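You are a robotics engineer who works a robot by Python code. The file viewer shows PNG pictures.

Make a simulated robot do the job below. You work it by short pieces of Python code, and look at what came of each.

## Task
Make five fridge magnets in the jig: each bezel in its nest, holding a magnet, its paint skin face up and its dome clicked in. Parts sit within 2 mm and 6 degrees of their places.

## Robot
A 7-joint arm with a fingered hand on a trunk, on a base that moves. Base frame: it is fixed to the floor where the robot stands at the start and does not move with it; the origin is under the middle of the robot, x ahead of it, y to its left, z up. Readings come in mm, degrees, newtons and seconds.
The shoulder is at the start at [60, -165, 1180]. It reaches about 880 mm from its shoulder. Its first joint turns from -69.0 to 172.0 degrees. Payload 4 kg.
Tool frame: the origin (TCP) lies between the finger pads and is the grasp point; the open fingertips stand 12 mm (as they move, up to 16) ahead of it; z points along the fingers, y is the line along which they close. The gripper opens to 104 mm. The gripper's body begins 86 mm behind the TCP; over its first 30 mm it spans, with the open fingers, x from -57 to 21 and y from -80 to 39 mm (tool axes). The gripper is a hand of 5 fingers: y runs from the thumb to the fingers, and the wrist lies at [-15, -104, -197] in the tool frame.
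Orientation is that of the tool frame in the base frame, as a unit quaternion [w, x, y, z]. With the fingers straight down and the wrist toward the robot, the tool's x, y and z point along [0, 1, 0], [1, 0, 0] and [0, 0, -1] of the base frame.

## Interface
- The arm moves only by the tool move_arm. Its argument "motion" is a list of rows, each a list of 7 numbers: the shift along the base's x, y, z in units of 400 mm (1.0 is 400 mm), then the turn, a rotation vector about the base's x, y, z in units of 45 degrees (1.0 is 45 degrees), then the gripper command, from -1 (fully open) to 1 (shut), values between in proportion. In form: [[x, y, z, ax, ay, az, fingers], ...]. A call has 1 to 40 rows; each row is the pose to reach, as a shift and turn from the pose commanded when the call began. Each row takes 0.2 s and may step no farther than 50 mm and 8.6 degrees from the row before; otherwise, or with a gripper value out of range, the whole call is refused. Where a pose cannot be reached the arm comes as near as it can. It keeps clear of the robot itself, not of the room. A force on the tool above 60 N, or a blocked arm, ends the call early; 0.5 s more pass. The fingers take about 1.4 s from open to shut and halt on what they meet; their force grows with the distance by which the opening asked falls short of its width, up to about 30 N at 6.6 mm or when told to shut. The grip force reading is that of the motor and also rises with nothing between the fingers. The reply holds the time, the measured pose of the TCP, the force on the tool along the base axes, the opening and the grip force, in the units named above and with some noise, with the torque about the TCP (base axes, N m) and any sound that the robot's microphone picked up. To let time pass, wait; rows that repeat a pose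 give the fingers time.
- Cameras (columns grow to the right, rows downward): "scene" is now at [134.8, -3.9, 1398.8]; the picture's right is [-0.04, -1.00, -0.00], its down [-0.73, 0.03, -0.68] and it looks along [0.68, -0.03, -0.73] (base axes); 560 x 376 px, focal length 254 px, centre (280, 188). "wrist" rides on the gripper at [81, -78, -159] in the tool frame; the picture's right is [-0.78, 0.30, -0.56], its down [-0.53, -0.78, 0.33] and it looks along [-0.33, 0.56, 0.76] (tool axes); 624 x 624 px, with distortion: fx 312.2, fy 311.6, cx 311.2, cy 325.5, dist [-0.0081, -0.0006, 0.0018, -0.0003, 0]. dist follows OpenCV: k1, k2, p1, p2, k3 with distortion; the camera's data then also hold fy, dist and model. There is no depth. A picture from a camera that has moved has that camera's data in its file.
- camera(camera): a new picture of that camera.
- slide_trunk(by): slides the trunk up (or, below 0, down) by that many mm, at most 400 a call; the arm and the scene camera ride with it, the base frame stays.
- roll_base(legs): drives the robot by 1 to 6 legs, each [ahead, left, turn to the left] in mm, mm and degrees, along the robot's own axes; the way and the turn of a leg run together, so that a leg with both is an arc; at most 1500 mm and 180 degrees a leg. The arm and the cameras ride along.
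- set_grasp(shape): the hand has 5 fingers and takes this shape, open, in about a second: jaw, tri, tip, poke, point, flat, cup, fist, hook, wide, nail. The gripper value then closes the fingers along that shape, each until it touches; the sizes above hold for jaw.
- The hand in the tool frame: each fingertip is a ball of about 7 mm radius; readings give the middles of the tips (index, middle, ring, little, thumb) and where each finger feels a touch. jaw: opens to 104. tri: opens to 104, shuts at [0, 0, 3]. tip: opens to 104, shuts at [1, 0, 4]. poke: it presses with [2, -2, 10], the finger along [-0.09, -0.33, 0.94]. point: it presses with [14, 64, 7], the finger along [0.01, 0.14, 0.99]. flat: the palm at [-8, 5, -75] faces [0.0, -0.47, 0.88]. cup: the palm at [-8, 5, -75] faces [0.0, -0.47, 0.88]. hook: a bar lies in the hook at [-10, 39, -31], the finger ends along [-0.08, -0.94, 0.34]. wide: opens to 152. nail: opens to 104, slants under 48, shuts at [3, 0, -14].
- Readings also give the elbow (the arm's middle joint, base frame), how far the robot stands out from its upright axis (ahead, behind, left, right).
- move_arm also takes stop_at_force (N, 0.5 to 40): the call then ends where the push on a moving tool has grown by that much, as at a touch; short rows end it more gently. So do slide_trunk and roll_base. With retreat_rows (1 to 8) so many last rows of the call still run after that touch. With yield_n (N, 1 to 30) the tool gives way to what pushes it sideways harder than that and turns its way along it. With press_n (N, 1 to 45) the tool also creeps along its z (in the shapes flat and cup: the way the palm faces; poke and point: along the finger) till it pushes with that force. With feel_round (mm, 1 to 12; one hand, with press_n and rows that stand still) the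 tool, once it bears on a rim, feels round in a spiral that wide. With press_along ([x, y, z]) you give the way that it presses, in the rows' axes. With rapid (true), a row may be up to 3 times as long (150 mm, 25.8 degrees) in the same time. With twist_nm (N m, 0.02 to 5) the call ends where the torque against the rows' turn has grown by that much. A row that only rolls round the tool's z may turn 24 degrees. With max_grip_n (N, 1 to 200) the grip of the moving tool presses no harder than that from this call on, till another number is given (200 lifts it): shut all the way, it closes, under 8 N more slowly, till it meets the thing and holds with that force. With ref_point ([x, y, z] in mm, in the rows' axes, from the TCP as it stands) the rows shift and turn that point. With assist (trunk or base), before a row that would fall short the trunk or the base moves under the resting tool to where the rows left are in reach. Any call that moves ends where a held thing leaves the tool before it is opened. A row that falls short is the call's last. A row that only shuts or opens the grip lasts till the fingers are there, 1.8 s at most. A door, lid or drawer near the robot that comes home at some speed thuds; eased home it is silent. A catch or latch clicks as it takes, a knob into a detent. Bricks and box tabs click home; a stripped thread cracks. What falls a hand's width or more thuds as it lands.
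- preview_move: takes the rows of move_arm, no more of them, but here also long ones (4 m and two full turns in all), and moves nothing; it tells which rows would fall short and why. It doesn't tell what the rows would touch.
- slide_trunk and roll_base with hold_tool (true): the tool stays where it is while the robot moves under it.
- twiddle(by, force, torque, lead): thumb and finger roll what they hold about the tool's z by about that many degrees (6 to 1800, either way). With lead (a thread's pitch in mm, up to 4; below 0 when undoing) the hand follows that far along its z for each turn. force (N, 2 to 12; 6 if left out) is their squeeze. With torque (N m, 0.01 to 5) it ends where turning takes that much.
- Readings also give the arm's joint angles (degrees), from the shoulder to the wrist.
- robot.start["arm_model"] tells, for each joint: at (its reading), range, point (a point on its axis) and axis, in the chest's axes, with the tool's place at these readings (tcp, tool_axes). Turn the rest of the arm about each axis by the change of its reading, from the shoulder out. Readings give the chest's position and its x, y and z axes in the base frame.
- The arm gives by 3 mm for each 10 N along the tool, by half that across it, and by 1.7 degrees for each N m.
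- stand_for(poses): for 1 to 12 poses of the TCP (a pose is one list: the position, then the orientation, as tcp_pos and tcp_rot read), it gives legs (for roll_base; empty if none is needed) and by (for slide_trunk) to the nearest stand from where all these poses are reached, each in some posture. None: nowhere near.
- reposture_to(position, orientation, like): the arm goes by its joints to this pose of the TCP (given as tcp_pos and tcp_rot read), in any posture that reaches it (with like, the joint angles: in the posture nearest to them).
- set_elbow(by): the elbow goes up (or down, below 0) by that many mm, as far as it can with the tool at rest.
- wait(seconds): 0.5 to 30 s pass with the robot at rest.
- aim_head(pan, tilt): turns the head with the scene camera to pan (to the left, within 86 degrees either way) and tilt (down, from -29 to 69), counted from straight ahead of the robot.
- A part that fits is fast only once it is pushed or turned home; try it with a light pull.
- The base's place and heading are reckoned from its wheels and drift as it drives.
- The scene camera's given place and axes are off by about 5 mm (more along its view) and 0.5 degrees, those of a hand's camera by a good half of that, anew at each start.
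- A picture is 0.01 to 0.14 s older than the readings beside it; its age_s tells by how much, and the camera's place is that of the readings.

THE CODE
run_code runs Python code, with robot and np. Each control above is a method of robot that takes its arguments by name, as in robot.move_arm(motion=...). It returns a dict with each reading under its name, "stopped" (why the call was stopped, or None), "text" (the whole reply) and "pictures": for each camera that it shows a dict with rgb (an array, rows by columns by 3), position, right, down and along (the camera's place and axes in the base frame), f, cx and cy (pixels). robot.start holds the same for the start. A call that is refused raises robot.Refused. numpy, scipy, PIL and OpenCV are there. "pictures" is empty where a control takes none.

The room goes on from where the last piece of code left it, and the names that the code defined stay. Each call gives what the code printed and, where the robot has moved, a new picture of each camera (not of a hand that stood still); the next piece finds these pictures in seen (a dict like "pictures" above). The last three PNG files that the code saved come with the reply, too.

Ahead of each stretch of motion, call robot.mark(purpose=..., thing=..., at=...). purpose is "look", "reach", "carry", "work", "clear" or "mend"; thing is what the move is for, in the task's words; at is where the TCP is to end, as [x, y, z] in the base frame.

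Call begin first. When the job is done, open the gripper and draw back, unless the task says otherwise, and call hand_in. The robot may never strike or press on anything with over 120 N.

Request:
begin()

```text
The code runs in /workdir/runs/start0.
time: 0.0
tcp_pos: [283.2, 135.9, 1155.6]
tcp_rot: [-0.002, 0.707, 0.707, 0.0]
wrist_force: [0.7, -0.5, -1.1]
moment: [0.01, -0.01, 0.02]
width: 103.6
gripper_force: 0.1
shape: jaw
fingertips: [[6.1, 58.4, 3.2], [-10.6, 59.3, 4.3], [-28.3, 59.2, 0.1], [-43.2, 57.2, -18.4], [-0.3, -58.7, 2.5]]
joint angles: [125.6, 1.5, -75.8, 122.2, 96.4, -102.7, 121.2]
elbow: [335.2, -156.2, 1378.3]
trunk travel left (down, up): [-675.0, 235.0]
robot x, y, heading: [-1.8, -0.2, 0.1]
stands out: [418.0, 240.0, 240.0, 240.0]
chest position: [1.4, -1.1, 1180.3]
chest axes: [[1.0, 0.0, -0.0019], [0.0, 1.0, 0.0006], [0.0019, -0.0006, 1.0]]
head pan, tilt: [-2.2, 46.8]
at 0 s; pictures: scene, wrist
```

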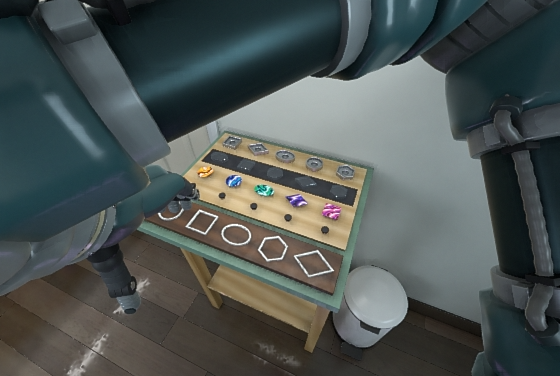

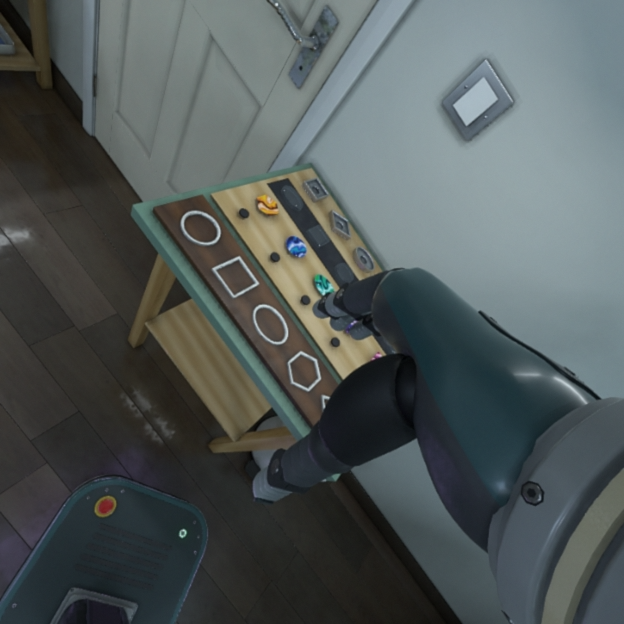

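```python
import numpy as np, cv2, json
from PIL import Image
def show(d,ind=0):
    for k,v in d.items():
        if k=='pictures':
            for c,p in v.items():
                print(c,{a:(b if a!='rgb' else b.shape) for a,b in p.items()})
        elif k!='text': print(k,v)
show(robot.start)
print(robot.start.get('text'))
P=robot.start['pictures']
im=P['scene']['rgb']
Image.fromarray(im[110:330,130:390]).resize((1300,1100),Image.LANCZOS).save('a.png')
im=P['wrist']['rgb']
Image.fromarray(im[150:450,120:420]).resize((1200,1200),Image.LANCZOS).save('b.png')
print([x for x in dir(robot) if not x.startswith('_')])
```

```text
stopped None
time 0.0
tcp_pos [283.2, 135.9, 1155.6]
tcp_rot [-0.002, 0.707, 0.707, 0.0]
wrist_force [0.7, -0.5, -1.1]
moment [0.01, -0.01, 0.02]
width 103.6
gripper_force 0.1
shape jaw
fingertips [[6.1, 58.4, 3.2], [-10.6, 59.3, 4.3], [-28.3, 59.2, 0.1], [-43.2, 57.2, -18.4], [-0.3, -58.7, 2.5]]
joint angles [125.6, 1.5, -75.8, 122.2, 96.4, -102.7, 121.2]
elbow [335.2, -156.2, 1378.3]
trunk travel left (down, up) [-675.0, 235.0]
robot x, y, heading [-1.8, -0.2, 0.1]
stands out [418.0, 240.0, 240.0, 240.0]
chest position [1.4, -1.1, 1180.3]
chest axes [[1.0, 0.0, -0.0019], [0.0, 1.0, 0.0006], [0.0019, -0.0006, 1.0]]
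head pan, tilt [-2.2, 46.8]
scene {'position': array([ 134.8,   -3.9, 1398.8]), 'right': array([-3.760e-02, -9.993e-01, -6.000e-04]), 'down': array([-0.7296,  0.0278, -0.6833]), 'along': array([ 0.6829, -0.0253, -0.7301]), 'f': 253.9, 'cx': 280.0, 'cy': 188.0, 'age_s': 0.041, 'rgb': (376, 560, 3)}
wrist {'position': array([ 203.1,  216.8, 1316.9]), 'right': array([ 0.2972, -0.7762,  0.556 ]), 'down': array([-0.7773, -0.5348, -0.3311]), 'along': array([ 0.5544, -0.3338, -0.7624]), 'f': 312.2, 'cx': 311.2, 'cy': 325.5, 'fy': 311.6, 'dist': array([-0.0081, -0.0006,  0.0018, -0.0003,  0.    ]), 'model': 'radial', 'age_s': 0.043, 'rgb': (624, 624, 3)}
arm_model {'at': [125.64, 1.55, -75.84, 122.17, 96.43, -102.67, 121.18], 'range': [[-66.0, 170.0], [-23.0, 147.0], [-147.0, 147.0], [2.0, 144.0], [-164.0, 164.0], [-115.0, 115.0], [-172.0, 172.0]], 'point': [[57.8, -94.3, 0.1], [57.8, -164.3, 0.1], [140.6, -167.0, 59.7], [331.2, -153.9, 202.9], [288.9, -58.6, 201.7], [172.5, 123.1, 173.4], [205.7, 123.0, 129.5]], 'axis': [[0.0, -1.0, 0.0006], [0.5842, -0.0005, -0.8116], [0.8113, -0.0266, 0.584], [-0.5718, -0.2441, 0.7833], [-0.535, 0.8348, -0.1303], [0.6821, 0.5178, 0.5163], [0.6037, -0.0004, -0.7972]], 'slides': [False, False, False, False, False, False, False], 'tcp': [277.4, 138.0, -23.6], 'tool_axes': [[0.0001, 1.0, -0.0004], [1.0, -0.0001, 0.0024], [0.0024, -0.0004, -1.0]]}
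time: 0.0
tcp_pos: [283.2, 135.9, 1155.6]
tcp_rot: [-0.002, 0.707, 0.707, 0.0]
wrist_force: [0.7, -0.5, -1.1]
moment: [0.01, -0.01, 0.02]
width: 103.6
gripper_force: 0.1
shape: jaw
fingertips: [[6.1, 58.4, 3.2], [-10.6, 59.3, 4.3], [-28.3, 59.2, 0.1], [-43.2, 57.2, -18.4], [-0.3, -58.7, 2.5]]
joint angles: [125.6, 1.5, -75.8, 122.2, 96.4, -102.7, 121.2]
elbow: [335.2, -156.2, 1378.3]
trunk travel left (down, up): [-675.0, 235.0]
robot x, y, heading: [-1.8, -0.2, 0.1]
stands out: [418.0, 240.0, 240.0, 240.0]
chest position: [1.4, -1.1, 1180.3]
chest axes: [[1.0, 0.0, -0.0019], [0.0, 1.0, 0.0006], [0.0019, -0.0006, 1.0]]
head pan, tilt: [-2.2, 46.8]
['Refused', 'start']
at 0 s; pictures: a.png, b.png
```

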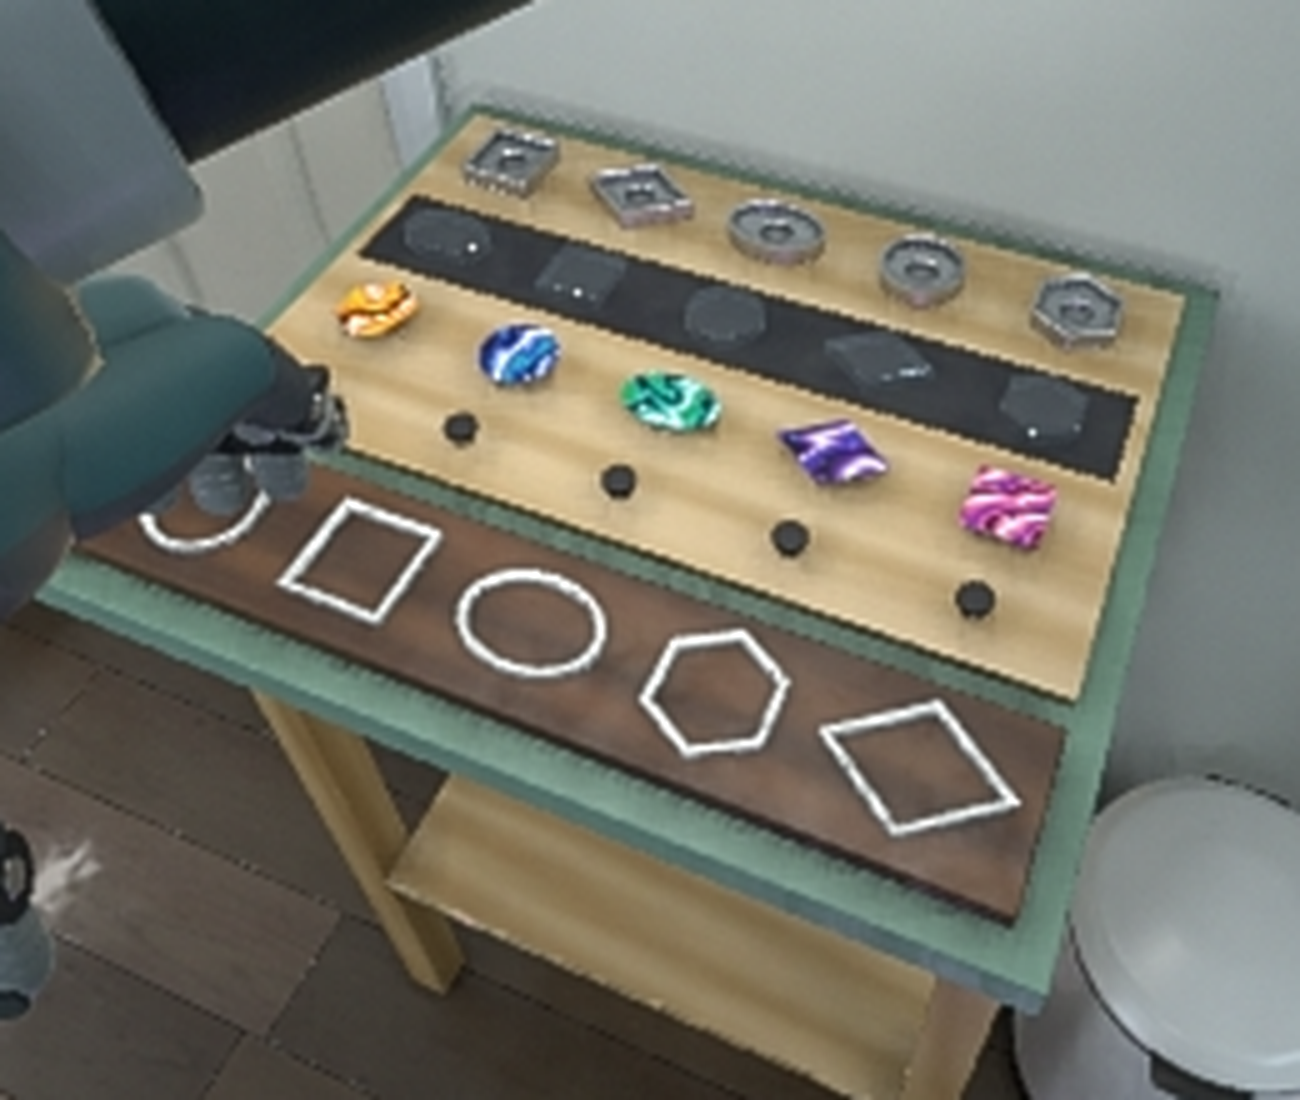

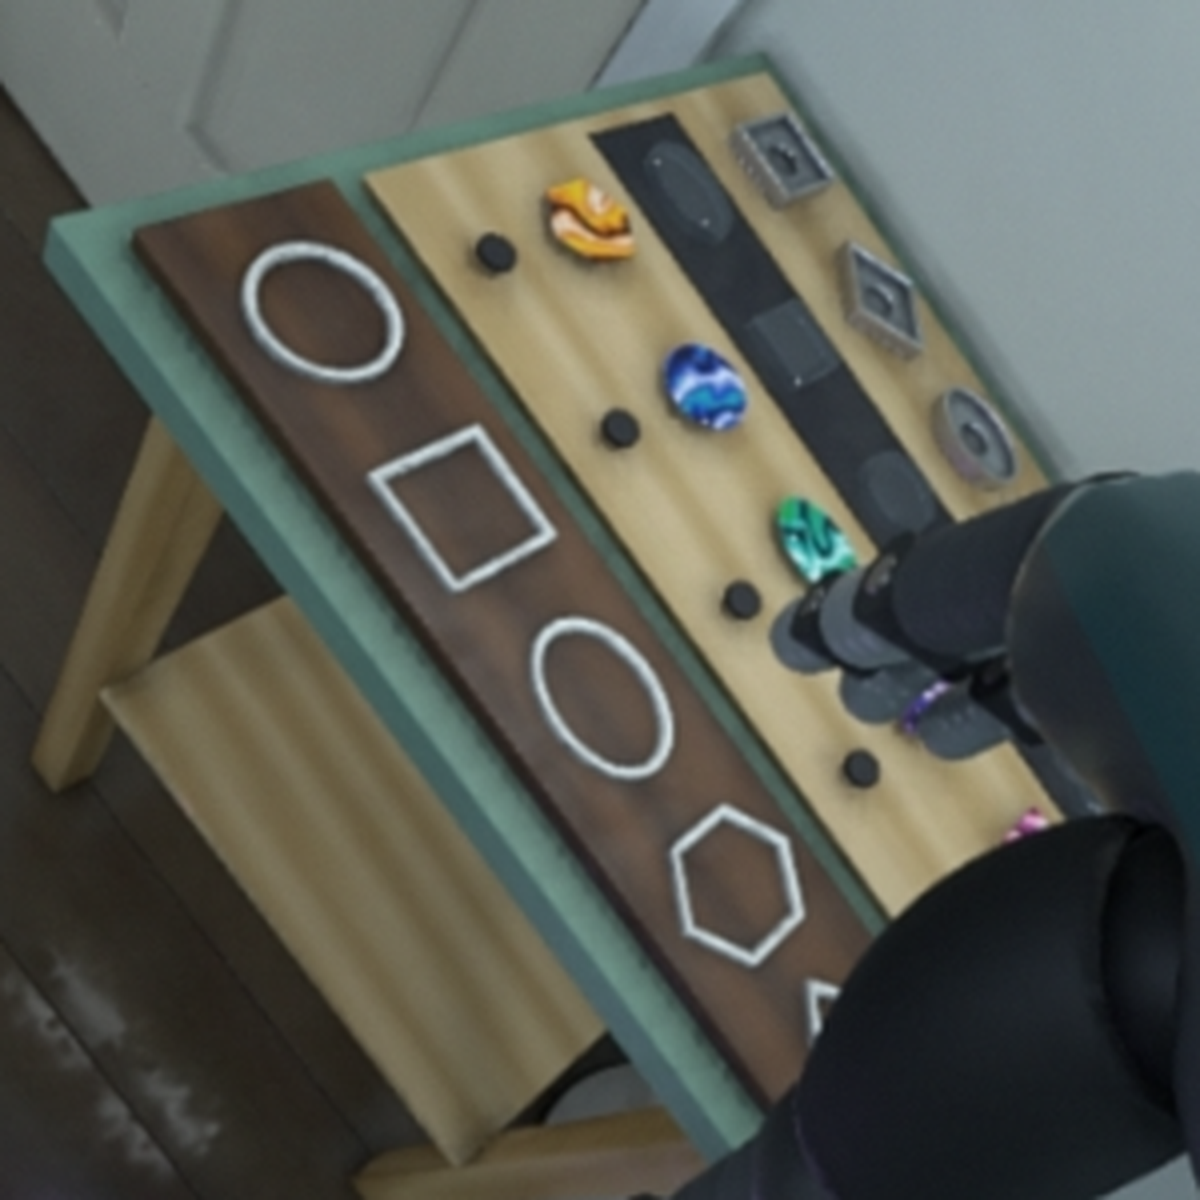

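```python
from scipy.spatial.transform import Rotation as Rot
from scipy.optimize import least_squares
np.set_printoptions(precision=2,suppress=True,linewidth=160)
def ray(c,uv):
    uv=np.atleast_2d(np.array(uv,float))
    if 'dist' in c:
        K=np.array([[c['f'],0,c['cx']],[0,c['fy'],c['cy']],[0,0,1]])
        n=cv2.undistortPoints(uv.reshape(-1,1,2),K,np.array(c['dist'],float)).reshape(-1,2)
    else:
        n=(uv-[c['cx'],c['cy']])/c['f']
    d=n[:,:1]*c['right']+n[:,1:]*c['down']+c['along']
    return d/np.linalg.norm(d,axis=1,keepdims=True)
def proj(c,X):
    X=np.atleast_2d(np.array(X,float))-c['position']
    x=X@c['right'];y=X@c['down'];z=X@c['along']
    x=x/z;y=y/z
    if 'dist' in c:
        k1,k2,p1,p2,k3=c['dist'];r2=x*x+y*y
        f=1+k1*r2+k2*r2*r2
        x,y=x*f+2*p1*x*y+p2*(r2+2*x*x),y*f+p1*(r2+2*y*y)+2*p2*x*y
        return np.c_[x*c['f']+c['cx'],y*c['fy']+c['cy']]
    return np.c_[x*c['f']+c['cx'],y*c['f']+c['cy']]
def onz(c,uv,z):
    d=ray(c,uv);t=(z-c['position'][2])/d[:,2]
    return c['position']+d*t[:,None]
def tri(obs):
    A=np.zeros((3,3));b=np.zeros(3)
    for c,uv in obs:
        d=ray(c,uv)[0];M=np.eye(3)-np.outer(d,d);A+=M;b+=M@c['position']
    X=np.linalg.solve(A,b)
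    return X,[ (proj(c,X)[0]-uv).round(1) for c,uv in obs]
S0=P['scene'];W0=P['wrist']
sa=lambda x,y:(130+(x+.5)/5-.5,110+(y+.5)/5-.5)
wb=lambda x,y:(120+(x+.5)/4-.5,150+(y+.5)/4-.5)
pairs={'mag2':((460,428),(621,429)),'mag3':((618,481),(742,600)),'mag4':((790,538),(861,768)),
'blue':((518,354),(706,386)),'orange':((376,308),(590,220)),'bsq':((511,160),(783,158)),'bdia':((641,193),(880,298)),'bov':((776,230),(975,438)),
'nsq':((360,560),(463,507)),'nov':((531,622),(602,697)),'nhex':((715,692),(737,885)),'tcorner':((478,104),(762,55)),'sq1':((348,499),(476,428)),'sq2':((438,531),(554,535)),'sq3':((376,622),(458,588)),'sq4':((281,583),(372,477))}
for k,(a,b) in pairs.items():
    print(k,*tri([(S0,sa(*a)),(W0,wb(*b))]))
r=robot.camera(camera='scene');print(r.keys()); print(r['text'])
```

```text
mag2 [613.01 142.15 867.2 ] [array([-0. , -0.6]), array([-0.5,  0.8])]
mag3 [570.    52.19 868.47] [array([-0. , -0.5]), array([-0.4,  0.6])]
mag4 [527.66 -38.02 869.2 ] [array([ 0. , -0.4]), array([-0.3,  0.4])]
blue [671.14 115.04 867.16] [array([-0.1, -0.8]), array([-0.6,  0.9])]
orange [716.96 206.61 864.85] [array([-0.1, -0.7]), array([-0.6,  1. ])]
bsq [859.86 136.5  869.09] [array([-0.1, -0.8]), array([-0.6,  1.1])]
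bdia [821.3   45.77 867.38] [array([-0.1, -0.7]), array([-0.5,  0.8])]
bov [774.   -43.02 870.94] [array([-0.1, -0.5]), array([-0.4,  0.6])]
nsq [527.72 184.22 861.52] [array([ 0. , -0.4]), array([-0.4,  0.5])]
nov [484.82  92.48 863.55] [array([ 0. , -0.3]), array([-0.2,  0.3])]
nhex [439.77   2.28 867.69] [array([ 0. , -0.1]), array([-0.1,  0.1])]
tcorner [967.61 175.24 842.97] [array([-0.2, -0.7]), array([-0.5,  1.1])]
sq1 [567.85 197.56 861.58] [array([ 0. , -0.3]), array([-0.2,  0.4])]
sq2 [540.66 145.05 866.07] [array([ 0. , -0.2]), array([-0.1,  0.2])]
sq3 [488.75 168.9  864.52] [array([ 0.1, -0.8]), array([-0.7,  0.9])]
sq4 [514.   221.54 862.26] [array([ 0. , -0.3]), array([-0.3,  0.4])]
dict_keys(['stopped', 'text', 'taken', 'pictures'])
taken
at 0 s; pictures: none, as the robot has not moved
```

```python
def avgpic(cam,n=6):
    ps=[robot.camera(camera=cam)['pictures'][cam] for i in range(n)]
    p=dict(ps[-1]);p['rgb']=np.mean([q['rgb'].astype(np.float32) for q in ps],0)
    for k in ['position','right','down','along']: p[k]=np.mean([q[k] for q in ps],0)
    p['sdpos']=np.std([q['position'] for q in ps],0);p['sdrgb']=np.std([q['rgb'].astype(np.float32) for q in ps],0).mean()
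    return p
Sa=avgpic('scene');Wa=avgpic('wrist')
print(Sa['sdpos'],Sa['sdrgb'],Wa['sdpos'],Wa['sdrgb'])
TH=np.radians(-25.3)
A=np.array([np.cos(TH),np.sin(TH),0]);L=np.array([-np.sin(TH),np.cos(TH),0])
def topview(c,d0,d1,l0,l1,z,s):
    d=d1-(np.arange(int((d1-d0)*s))+.5)/s;l=l1-(np.arange(int((l1-l0)*s))+.5)/s
    D,Lm=np.meshgrid(d,l,indexing='ij')
    X=D.reshape(-1,1)*A+Lm.reshape(-1,1)*L+[0,0,z]
    uv=proj(c,X).astype(np.float32).reshape(*D.shape,2)
    return np.clip(cv2.remap(c['rgb'].astype(np.float32),uv[...,0],uv[...,1],cv2.INTER_CUBIC),0,255).astype(np.uint8)
Image.fromarray(topview(Sa,300,800,0,600,865,2)).save('a.png')
Image.fromarray(topview(Wa,300,800,0,600,865,2)).save('b.png')
def Rtool(yaw):
    return Rot.from_euler('z',yaw,degrees=True)*Rot.from_matrix(np.array([[0,1,0],[1,0,0],[0,0,-1.]]).T)
def q_of(R):
    q=R.as_quat();return [float(q[3]),float(q[0]),float(q[1]),float(q[2])]
def R_of(q): return Rot.from_quat([q[1],q[2],q[3],q[0]])
poses=[]
for d in (399,720):
    for l in (90,490):
        for z in (875,):
            for yaw in (-25,15):
                poses.append([float(v) for v in (d*A+l*L+[0,0,z])]+q_of(Rtool(yaw)))
try:
    print(robot.stand_for(poses=poses))
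except Exception as e: print(e)
```

```text
[0. 0. 0.] 0.67607385 [0. 0. 0.] 2.7977145
{'stopped': None, 'text': 'legs: [[300.0, 225.0, 0.0]]\nby: 100.0', 'legs': [[300.0, 225.0, 0.0]], 'by': 100.0, 'pictures': {}}
at 0 s; pictures: scene, wrist, a.png, b.png
```

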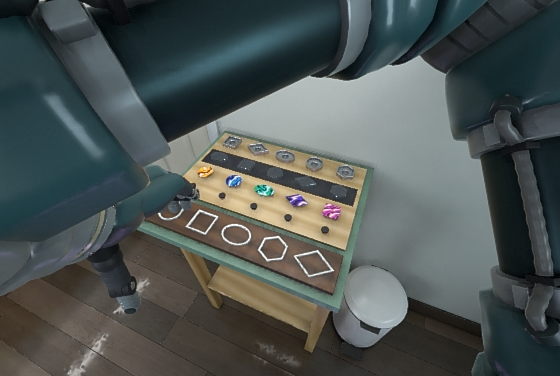

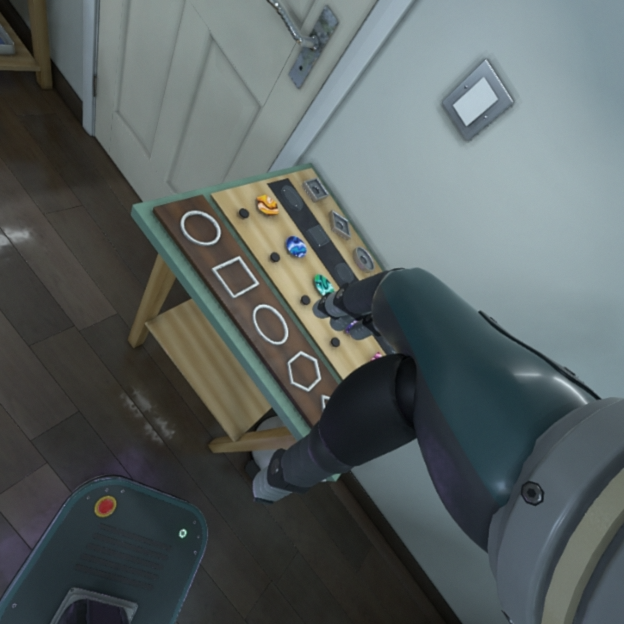

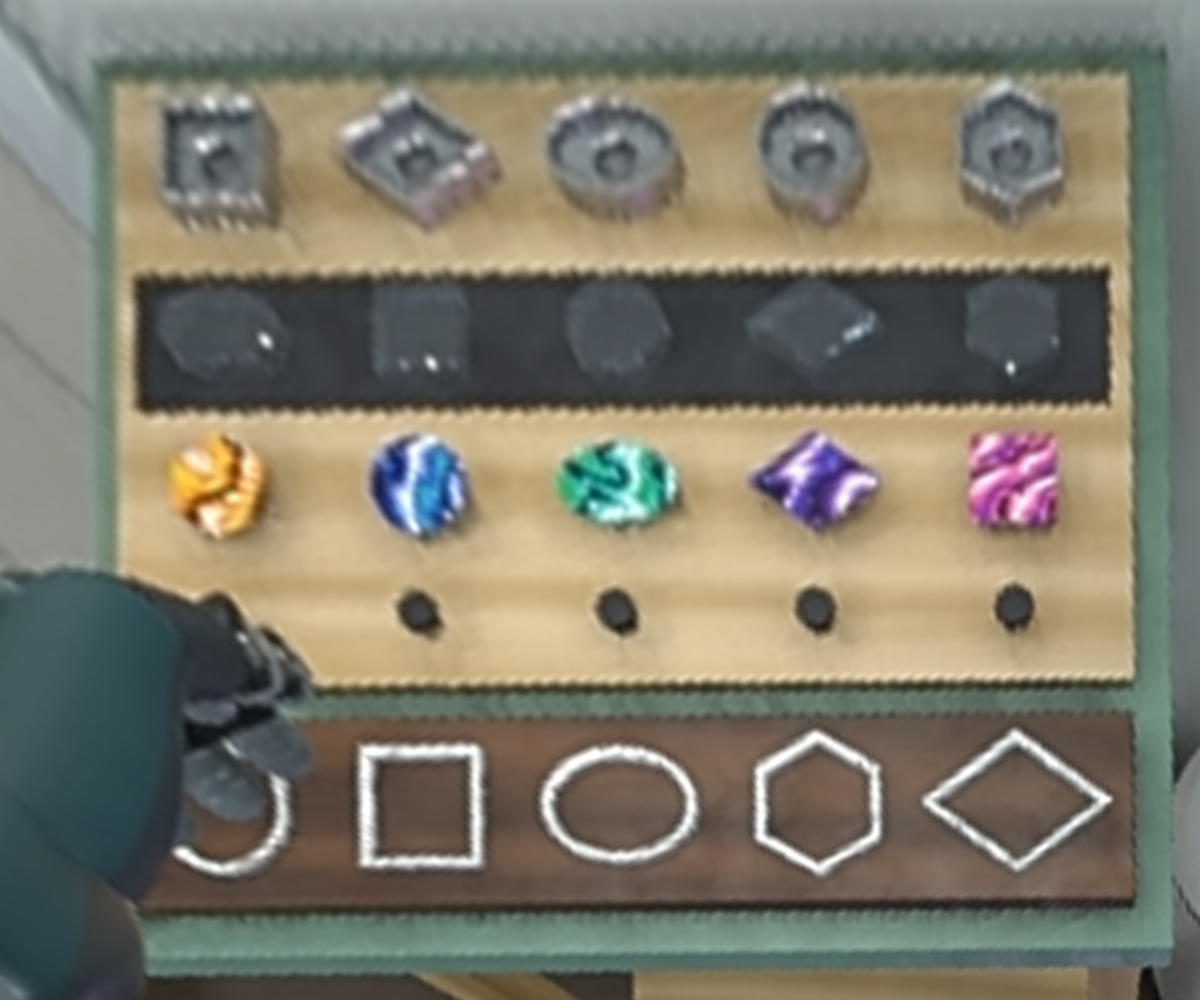

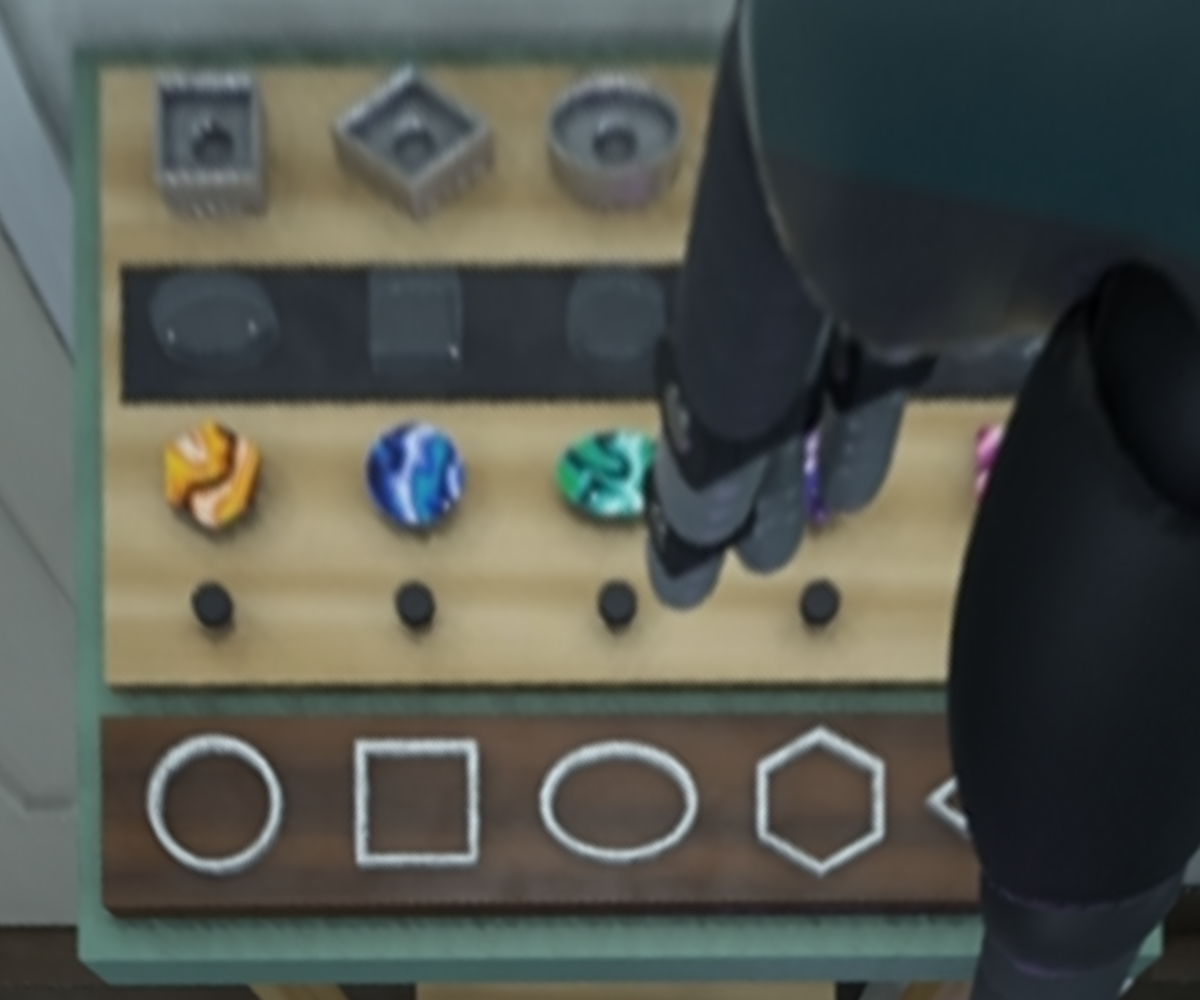

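```python
AM=robot.start['arm_model']
at=np.array(AM['at']);rng=np.array(AM['range']);pts=np.array(AM['point']);axs=np.array(AM['axis']);axs/=np.linalg.norm(axs,axis=1,keepdims=True)
tcp0=np.array(AM['tcp']);Rt0=np.array(AM['tool_axes']).T
def fk(q,full=False):
    R=np.eye(3);t=np.zeros(3);J=[];
    for i in range(7):
        J.append((R@pts[i]+t,R@axs[i]))
        Ri=Rot.from_rotvec(axs[i]*np.radians(q[i]-at[i])).as_matrix()
        t=t+R@(pts[i]-Ri@pts[i]);R=R@Ri
    if full: return R@tcp0+t,R@Rt0,J
    return R@tcp0+t,R@Rt0
def ik(p,Rm,q0,qref=None,it=60):
    q=np.array(q0,float);mid=rng.mean(1);half=(rng[:,1]-rng[:,0])/2
    for k in range(it):
        t,R,J=fk(q,True)
        e=np.r_[(p-t)/300,Rot.from_matrix(Rm@R.T).as_rotvec()]
        Jm=np.array([np.r_[np.cross(a,t-o)/300,a] for o,a in J]).T
        Ji=Jm.T@np.linalg.inv(Jm@Jm.T+1e-3*np.eye(6))
        u=(q-mid)/half
        g=-u**5*0.3 if k<it-10 else np.zeros(7)
        dq=Ji@e+(np.eye(7)-np.linalg.pinv(Jm)@Jm)@g
        dq*=min(1,0.3/np.abs(dq).max())
        q=np.clip(q+np.degrees(dq),rng[:,0],rng[:,1])
    t,R,J=fk(q,True)
    return q,np.linalg.norm(p-t),np.degrees(np.linalg.norm(Rot.from_matrix(Rm@R.T).as_rotvec())),np.minimum(q-rng[:,0],rng[:,1]-q).min(),J[3][0]
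jobs=[]
cols=[490,390,290,190,90]
yw=dict(round=0,square=0,oval=0,hex=30,dia=37)
for s,l in zip(['round','square','oval','hex','dia'],cols): jobs.append((399,l,yw[s]))
for s,l in zip(['square','dia','oval','round','hex'],cols): jobs.append((718,l,yw[s]))
import time
for bd,bl,hd,tz in [(30,330,0,1180),(30,400,0,1180),(30,460,0,1180),(30,400,0,1280),(30,330,0,1280),(30,400,0,1100),(50,400,0,1230)]:
    out=[]
    for d,l,y in jobs:
        p=np.array([d-bd,l-bl,875-tz]);q,e,a,m,el=ik(p,Rtool(y).as_matrix(),at)
        out.append((round(e),round(m)))
    print(bd,bl,tz,out)
```

```text
30 330 1180 [(0, 18), (0, 14), (0, 3), (0, 2), (0, 11), (0, 16), (0, 37), (0, 47), (0, 54), (0, 63)]
30 400 1180 [(0, 18), (0, 5), (8, 0), (0, 6), (0, 19), (0, 28), (0, 47), (0, 52), (0, 58), (0, 56)]
30 460 1180 [(0, 10), (0, 1), (12, 0), (0, 12), (0, 28), (0, 38), (0, 53), (0, 56), (0, 62), (0, 46)]
30 400 1280 [(0, 15), (0, 16), (0, 10), (0, 16), (0, 28), (0, 24), (0, 42), (0, 52), (0, 61), (0, 44)]
30 330 1280 [(0, 15), (0, 17), (0, 13), (0, 13), (0, 21), (0, 10), (0, 33), (0, 43), (0, 55), (0, 54)]
30 400 1100 [(0, 14), (0, 2), (38, 0), (0, 2), (0, 16), (0, 30), (0, 48), (0, 47), (0, 51), (0, 53)]
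50 400 1230 [(0, 13), (0, 7), (0, 1), (0, 8), (0, 20), (0, 29), (0, 48), (0, 55), (0, 62), (0, 59)]
at 0 s; pictures: none, as the robot has not moved
```

```python
for bd,bl,tz in [(0,380,1280),(0,380,1240),(-20,380,1240),(-20,400,1200),(0,400,1300),(10,380,1320),(-30,420,1240)]:
    out=[]
    for d,l,y in jobs+[(399,290,30),(399,190,-30),(399,90,-37),(718,490,-37)]:
        mm=[]
        for z in (868,930):
            p=np.array([d-bd,l-bl,z-tz]);q,e,a,m,el=ik(p,Rtool(y).as_matrix(),at)
            mm.append(m if e<1 else -e)
        out.append(round(min(mm)))
    print(bd,bl,tz,out)
# base outline on the floor from wrist picture
for uv in [(100,476),(135,482),(190,502),(207,525),(200,570),(60,510),(10,590)]:
    print([onz(Wa,uv,z)[0].round() for z in (250,300,350)])
for uv in [(130,345),(215,450),(90,135),(45,88)]:
    X=onz(Wa,uv,0)[0];print(X,X@A,X@L)
for uv in [(215,308),(310,350),(480,340),(420,315)]:
    X=onz(Sa,uv,0)[0];print(X,X@A,X@L)
```

```text
0 380 1280 [18, 16, 9, 14, 24, 13, 33, 44, 54, 30, 11, 9, 11, -71]
0 380 1240 [18, 12, 5, 10, 21, 17, 36, 47, 57, 39, 7, 5, 8, -37]
-20 380 1240 [20, 15, 8, 14, 25, 10, 31, 43, 53, 25, 11, 8, 11, -68]
-20 400 1200 [21, 11, 5, 13, 25, 19, 36, 47, 56, 28, 9, 6, 10, -43]
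0 400 1300 [18, 16, 10, 17, 29, 15, 34, 45, 52, 16, 13, 11, 14, -39]
10 380 1320 [17, 18, 12, 16, 27, 10, 32, 43, 53, 25, 14, 12, 14, -60]
-30 420 1240 [22, 14, 9, 18, 31, 17, 32, 45, 47, -18, 13, 10, 15, -28]
[array([184., 163., 250.]), array([185., 166., 300.]), array([186., 168., 350.])]
[array([199.,  77., 250.]), array([200.,  83., 300.]), array([200.,  90., 350.])]
[array([202., -90., 250.]), array([202., -75., 300.]), array([202., -61., 350.])]
[array([ 164., -167.,  250.]), array([ 166., -149.,  300.]), array([ 167., -131.,  350.])]
[array([  61., -200.,  250.]), array([  68., -180.,  300.]), array([  74., -161.,  350.])]
[array([ 91., 199., 250.]), array([ 96., 200., 300.]), array([102., 201., 350.])]
[array([-66., 194., 250.]), array([-54., 195., 300.]), array([-41., 196., 350.])]
[599.8 317.3   0. ] 406.66415827131306 543.1980469277527
[ 391.42 -163.84    0.  ] 423.8955676969972 19.15558328984989
[1337.8  978.2    0. ] 791.4357400965407 1456.0926220899325
[1405.32 1221.1     0.  ] 748.68067825895 1704.5481251152414
[596.73 319.82   0.  ] 402.81319258128997 544.1575378070207
[ 390.22 -154.6     0.  ] 418.8619680165484 26.991525480162366
[ 400.53 -980.69    0.  ] 781.2212260696497 -715.4562810075668
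[ 522.55 -737.61    0.  ] 787.6557889391303 -443.5419384417199
at 0 s; pictures: none, as the robot has not moved
```

```python
LOG=[]
def rd(r,extra=False):
    LOG.append(r)
    print('t',r['time'],'stop',r['stopped'],'tcp',r['tcp_pos'],r['tcp_rot'],'F',r['wrist_force'],'w',r['width'],'g',r['gripper_force'])
    if extra: print(r['text'])
tg=283*A+526*L
robot.mark(purpose='reach',thing='bezels on the table',at=[float(tg[0]),float(tg[1]),1155.])
r=robot.roll_base(legs=[[87,383,-25.3]]);rd(r,True)
r=robot.slide_trunk(by=95,hold_tool=True);rd(r,True)
```

```text
t 2.8 stop None tcp [479.9, 347.6, 1155.5] [-0.001, 0.847, 0.531, 0.0] F [-0.5, -0.3, 0.1] w 103.6 g 0.0
time: 2.8
tcp_pos: [479.9, 347.6, 1155.5]
tcp_rot: [-0.001, 0.847, 0.531, 0.0]
wrist_force: [-0.5, -0.3, 0.1]
moment: [0.02, 0.03, -0.04]
width: 103.6
gripper_force: 0.0
shape: jaw
fingertips: [[6.1, 58.4, 3.2], [-10.6, 59.3, 4.3], [-28.3, 59.2, 0.1], [-43.2, 57.2, -18.4], [-0.3, -58.7, 2.5]]
joint angles: [125.6, 1.6, -75.8, 122.2, 96.5, -102.7, 121.2]
elbow: [397.8, 64.4, 1383.9]
trunk travel left (down, up): [-675.0, 235.0]
robot x, y, heading: [167.0, 350.3, -25.6]
stands out: [417.0, 240.0, 240.0, 240.0]
chest position: [169.8, 345.7, 1180.7]
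chest axes: [[0.9004, -0.4351, -0.0017], [0.4351, 0.9004, 0.0015], [0.0009, -0.0021, 1.0]]
head pan, tilt: [-2.2, 46.8]
t 4.9 stop None tcp [480.0, 348.1, 1154.6] [-0.001, 0.847, 0.531, 0.0] F [0.4, 0.4, -0.1] w 103.6 g 0.1
time: 4.9
tcp_pos: [480.0, 348.1, 1154.6]
tcp_rot: [-0.001, 0.847, 0.531, 0.0]
wrist_force: [0.4, 0.4, -0.1]
moment: [0.0, -0.01, -0.03]
width: 103.6
gripper_force: 0.1
shape: jaw
fingertips: [[6.1, 58.4, 3.2], [-10.6, 59.3, 4.3], [-28.3, 59.2, 0.1], [-43.2, 57.2, -18.4], [-0.3, -58.7, 2.5]]
joint angles: [118.9, -2.9, -87.7, 129.5, 85.4, -97.2, 132.0]
elbow: [433.2, 76.8, 1436.5]
trunk travel left (down, up): [-770.0, 140.0]
robot x, y, heading: [167.2, 350.8, -25.6]
stands out: [440.0, 240.0, 240.0, 240.0]
chest position: [168.3, 346.5, 1277.0]
chest axes: [[0.9003, -0.4352, -0.0019], [0.4352, 0.9003, 0.0005], [0.0015, -0.0013, 1.0]]
head pan, tilt: [-2.2, 46.8]
at 5 s; pictures: scene, wrist
```

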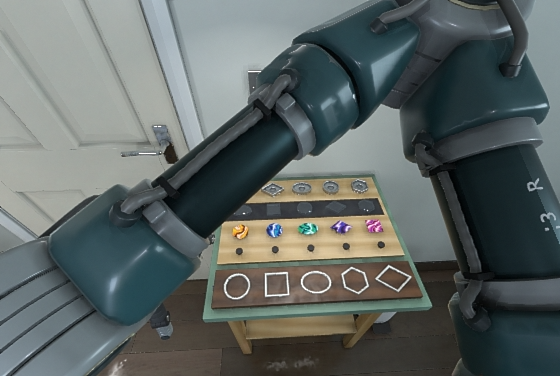

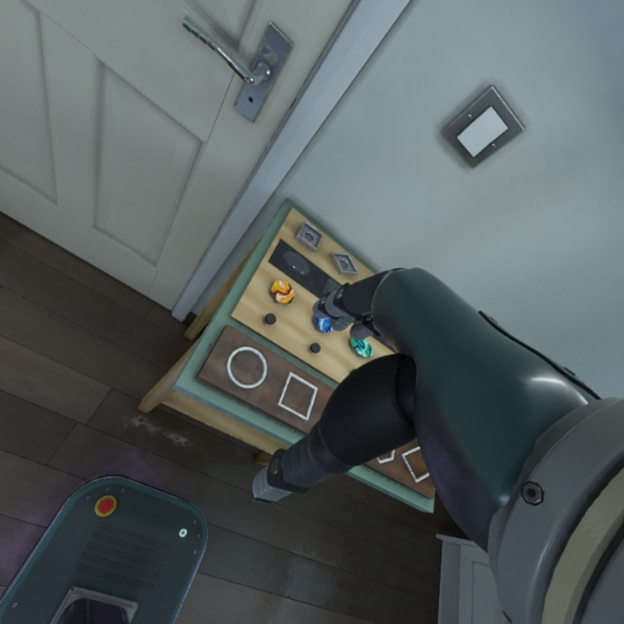

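```python
TH=np.radians(-25.3);YAW0=-25.3
A=np.array([np.cos(TH),np.sin(TH),0]);L=np.array([-np.sin(TH),np.cos(TH),0]);Z=np.array([0,0,1.])
RT=np.array([A,L,Z]).T   # table -> base
def W(d,l,z): return d*A+l*L+z*Z
def T(X): return np.array(X)@RT
def Ry(y): return Rtool(YAW0+y)
def gcmd(w): return float(np.clip(1-2*w/104,-1,1))
ST=dict(p=np.array(r['tcp_pos']),R=R_of(r['tcp_rot']),g=-1.,last=r)
def yaw_of(R):
    y=T(R.as_matrix()[:,1]);return np.degrees(np.arctan2(y[1],y[0]))
def tilt_of(R):
    z=T(R.as_matrix()[:,2]);return np.degrees(z[:2])
def upd(r,say=True):
    LOG.append(r);ST['last']=r;ST['p']=np.array(r['tcp_pos']);ST['R']=R_of(r['tcp_rot'])
    if say:
        print('t %.1f'%r['time'],'stop:',r['stopped'],'| tcp',T(ST['p']),'yaw %.2f'%yaw_of(ST['R']),'tilt',tilt_of(ST['R']),'F',T(r['wrist_force']),'w',r['width'],'g',r['gripper_force'],'tips',r['fingertips'][0],r['fingertips'][4])
        for ln in r['text'].split('\n'):
            k=ln.split(':')[0]
            if k not in ('time','tcp_pos','tcp_rot','wrist_force','moment','width','gripper_force','shape','fingertips','joint angles','elbow','trunk travel left (down, up)','robot x, y, heading','stands out','chest position','chest axes','head pan, tilt'): print('   >>',ln)
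    return r
def mkrows(way,g0=None,step=42.,astep=7.,ease=True,blend=True,minrows=1):
    """way: list of (table xyz, yaw or None, gripper cmd or None). rows relative to the measured pose"""
    p0=ST['p'];R0=ST['R'];g=ST['g'] if g0 is None else g0
    K=[np.r_[0,0,0,0,0,0,g]]
    for p,y,gg in way:
        rv=K[-1][3:6] if y is None else np.degrees(((y if isinstance(y,Rot) else Ry(y))*R0.inv()).as_rotvec())
        K.append(np.r_[W(*p)-p0,rv,K[-1][6] if gg is None else gg])
    K=np.array(K)
    def seglen(a,b): return max(np.linalg.norm((b-a)[:3])/step,np.linalg.norm((b-a)[3:6])/astep,1e-3)
    pts_=[K[0]]
    for i in range(1,len(K)-1):
        if blend:
            la=np.linalg.norm((K[i]-K[i-1])[:3]);lb=np.linalg.norm((K[i+1]-K[i])[:3]);rad=min(20,la*.45,lb*.45)
            a=K[i]+(K[i-1]-K[i])*rad/max(la,1e-6);b=K[i]+(K[i+1]-K[i])*rad/max(lb,1e-6)
            for t in np.linspace(0,1,7): pts_.append((1-t)**2*a+2*t*(1-t)*K[i]+t*t*b)
        else: pts_.append(K[i])
    pts_.append(K[-1]);pts_=np.array(pts_)
    s=np.r_[0,np.cumsum([seglen(a,b) for a,b in zip(pts_[:-1],pts_[1:])])]
    n=max(minrows,int(np.ceil(s[-1]+(1.2 if ease and s[-1]>.3 else 0))))
    w=np.ones(n)
    if ease and n>=3: w[0]=.5;w[-1]=.3
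    u=np.cumsum(w)/w.sum()*s[-1]
    R_=np.array([np.interp(u,s,pts_[:,j]) for j in range(7)]).T
    rows=np.c_[R_[:,:3]/400,R_[:,3:6]/45,np.clip(R_[:,6],-1,1)]
    return [[float(v) for v in row] for row in rows]
def go(way,hold=0,say=True,mk={},**kw):
    rows=mkrows(way,**mk)
    rows+= [rows[-1]]*hold
    r=robot.move_arm(motion=rows,**kw);ST['g']=rows[-1][6]
    return upd(r,say)
def mark(purpose,thing,p): robot.mark(purpose=purpose,thing=thing,at=[round(float(v),1) for v in W(*p)])
PICS=[]
def snap(n=6,tag=''):
    p=avgpic('wrist',n);p['tag']=tag;p['r']=ST['last'];PICS.append(p);return p
def save(im,name,s=1):
    im=np.clip(im,0,255).astype(np.uint8)
    if s!=1: im=cv2.resize(im,None,fx=s,fy=s,interpolation=cv2.INTER_CUBIC)
    Image.fromarray(im).save(name)
upd(r)
p0=snap(tag='stand');S1=avgpic('scene',3)
mark('reach','round bezel',(718,190,920))
print(robot.preview_move(motion=mkrows([((400,400,1000),0,gcmd(62)),((530,230,970),0,None),((718,190,930),0,None)]))['text'])
r=upd(robot.set_grasp(shape='nail'));print(r['fingertips'])
r=go([((400,400,1000),0,gcmd(62))]);print(r['text'])
p1=snap(tag='in1');save(p1['rgb'],'a.png',2)
```

```text
t 4.9 stop: None | tcp [ 285.2   519.84 1154.6 ] yaw -0.53 tilt [-0.1   0.06] F [ 0.19  0.53 -0.1 ] w 103.6 g 0.1 tips [6.1, 58.4, 3.2] [-0.3, -58.7, 2.5]
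every row is in reach
fingertips at the last pose, as now bent (base frame): [[784.0, -153.0, 928.0], [778.0, -169.0, 927.0], [771.0, -185.0, 931.0], [763.0, -197.0, 950.0], [676.0, -109.0, 929.0]]
t 5.8 stop: None | tcp [ 284.71  519.94 1155.8 ] yaw -0.53 tilt [-0.1   0.06] F [-0.55 -0.48 -0.4 ] w 99.0 g 0.0 tips [-0.6, 57.5, 2.4] [-0.3, -58.7, 2.5]
[[-0.6, 57.5, 2.4], [-9.3, -3.9, -43.2], [-24.8, -6.8, -51.9], [-36.0, -8.7, -55.9], [-0.3, -58.7, 2.5]]
t 8.4 stop: None | tcp [399.54 402.89 998.9 ] yaw 0.14 tilt [-0.04  0.16] F [-0.22  0.    0.4 ] w 56.1 g 0.0 tips [0.1, 35.8, -6.2] [0.5, -36.9, -6.8]
   >> joints allow a turn about the tool's z of: [70.0, -70.0]
time: 8.4
tcp_pos: [533.4, 193.5, 998.9]
tcp_rot: [-0.001, 0.844, 0.536, 0.001]
wrist_force: [-0.2, 0.1, 0.4]
moment: [0.03, -0.03, 0.01]
width: 56.1
gripper_force: 0.0
shape: nail
fingertips: [[0.1, 35.8, -6.2], [-9.1, -4.1, -46.9], [-25.1, -6.5, -56.8], [-36.7, -7.7, -62.0], [0.5, -36.9, -6.8]]
joint angles: [103.9, 20.4, -119.6, 133.8, 47.5, -80.7, 122.5]
elbow: [392.0, -57.1, 1343.9]
joints allow a turn about the tool's z of: [70.0, -70.0]
trunk travel left (down, up): [-770.0, 140.0]
robot x, y, heading: [167.2, 350.8, -25.6]
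stands out: [465.0, 240.0, 240.0, 345.0]
chest position: [169.2, 344.9, 1275.5]
chest axes: [[0.9003, -0.4352, -0.0024], [0.4352, 0.9003, 0.0014], [0.0015, -0.0023, 1.0]]
head pan, tilt: [-2.2, 46.8]
at 8 s; pictures: scene, wrist, a.png
```

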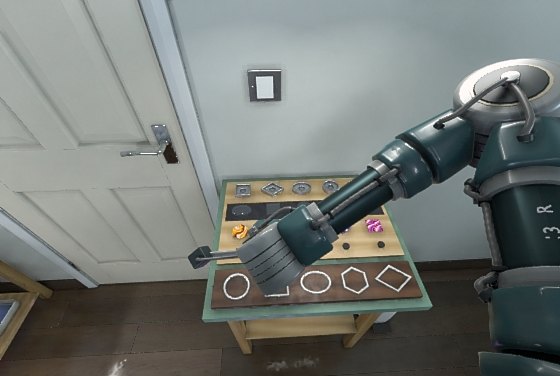

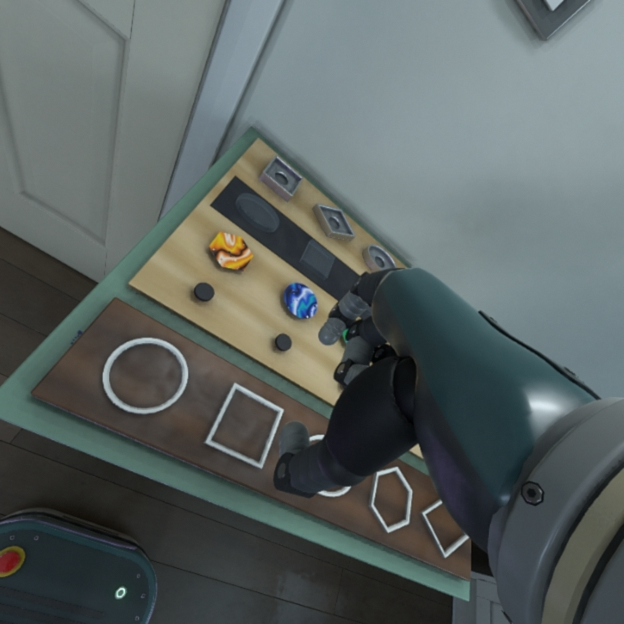

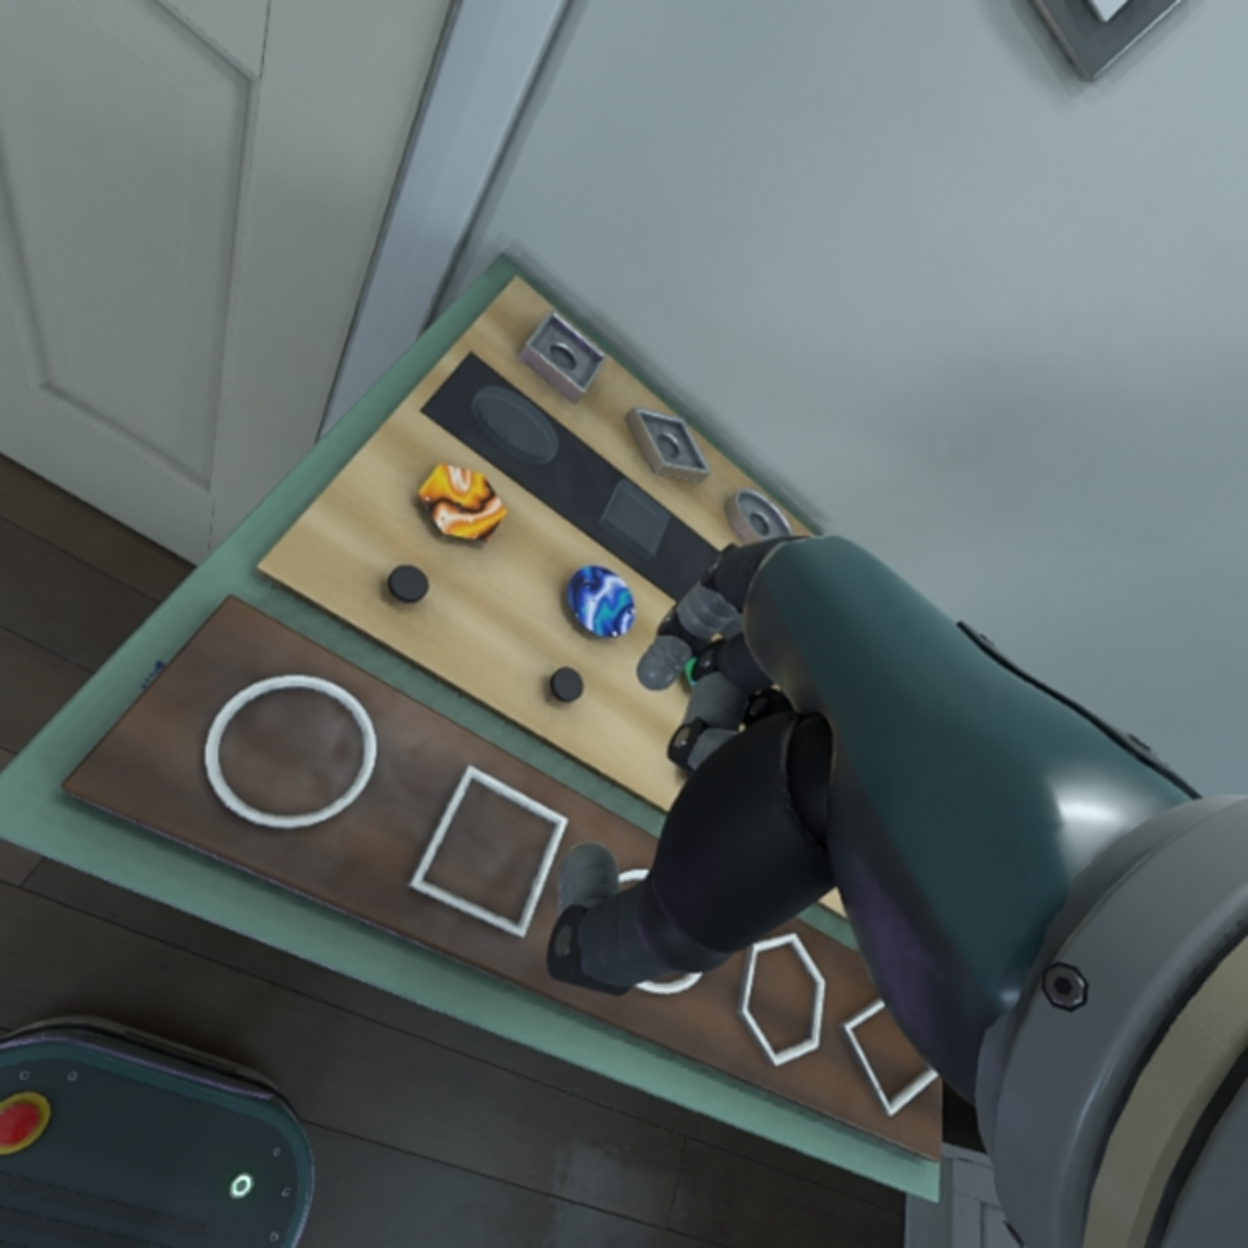

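```python
r=go([((530,260,945),0,gcmd(68))])
p2=snap(tag='in2');save(p2['rgb'],'a.png',2)
print(T(p2['position']))
```

```text
t 10.1 stop: None | tcp [529.71 258.8  944.5 ] yaw 0.14 tilt [-0.04  0.16] F [-0.59 -0.39 -0.3 ] w 66.5 g 0.1 tips [0.6, 41.1, 0.2] [-0.2, -40.5, -0.7]
   >> joints allow a turn about the tool's z of: [110.0, -40.0]
[ 451.49  338.4  1104.2 ]
at 10 s; pictures: scene, wrist, a.png
```

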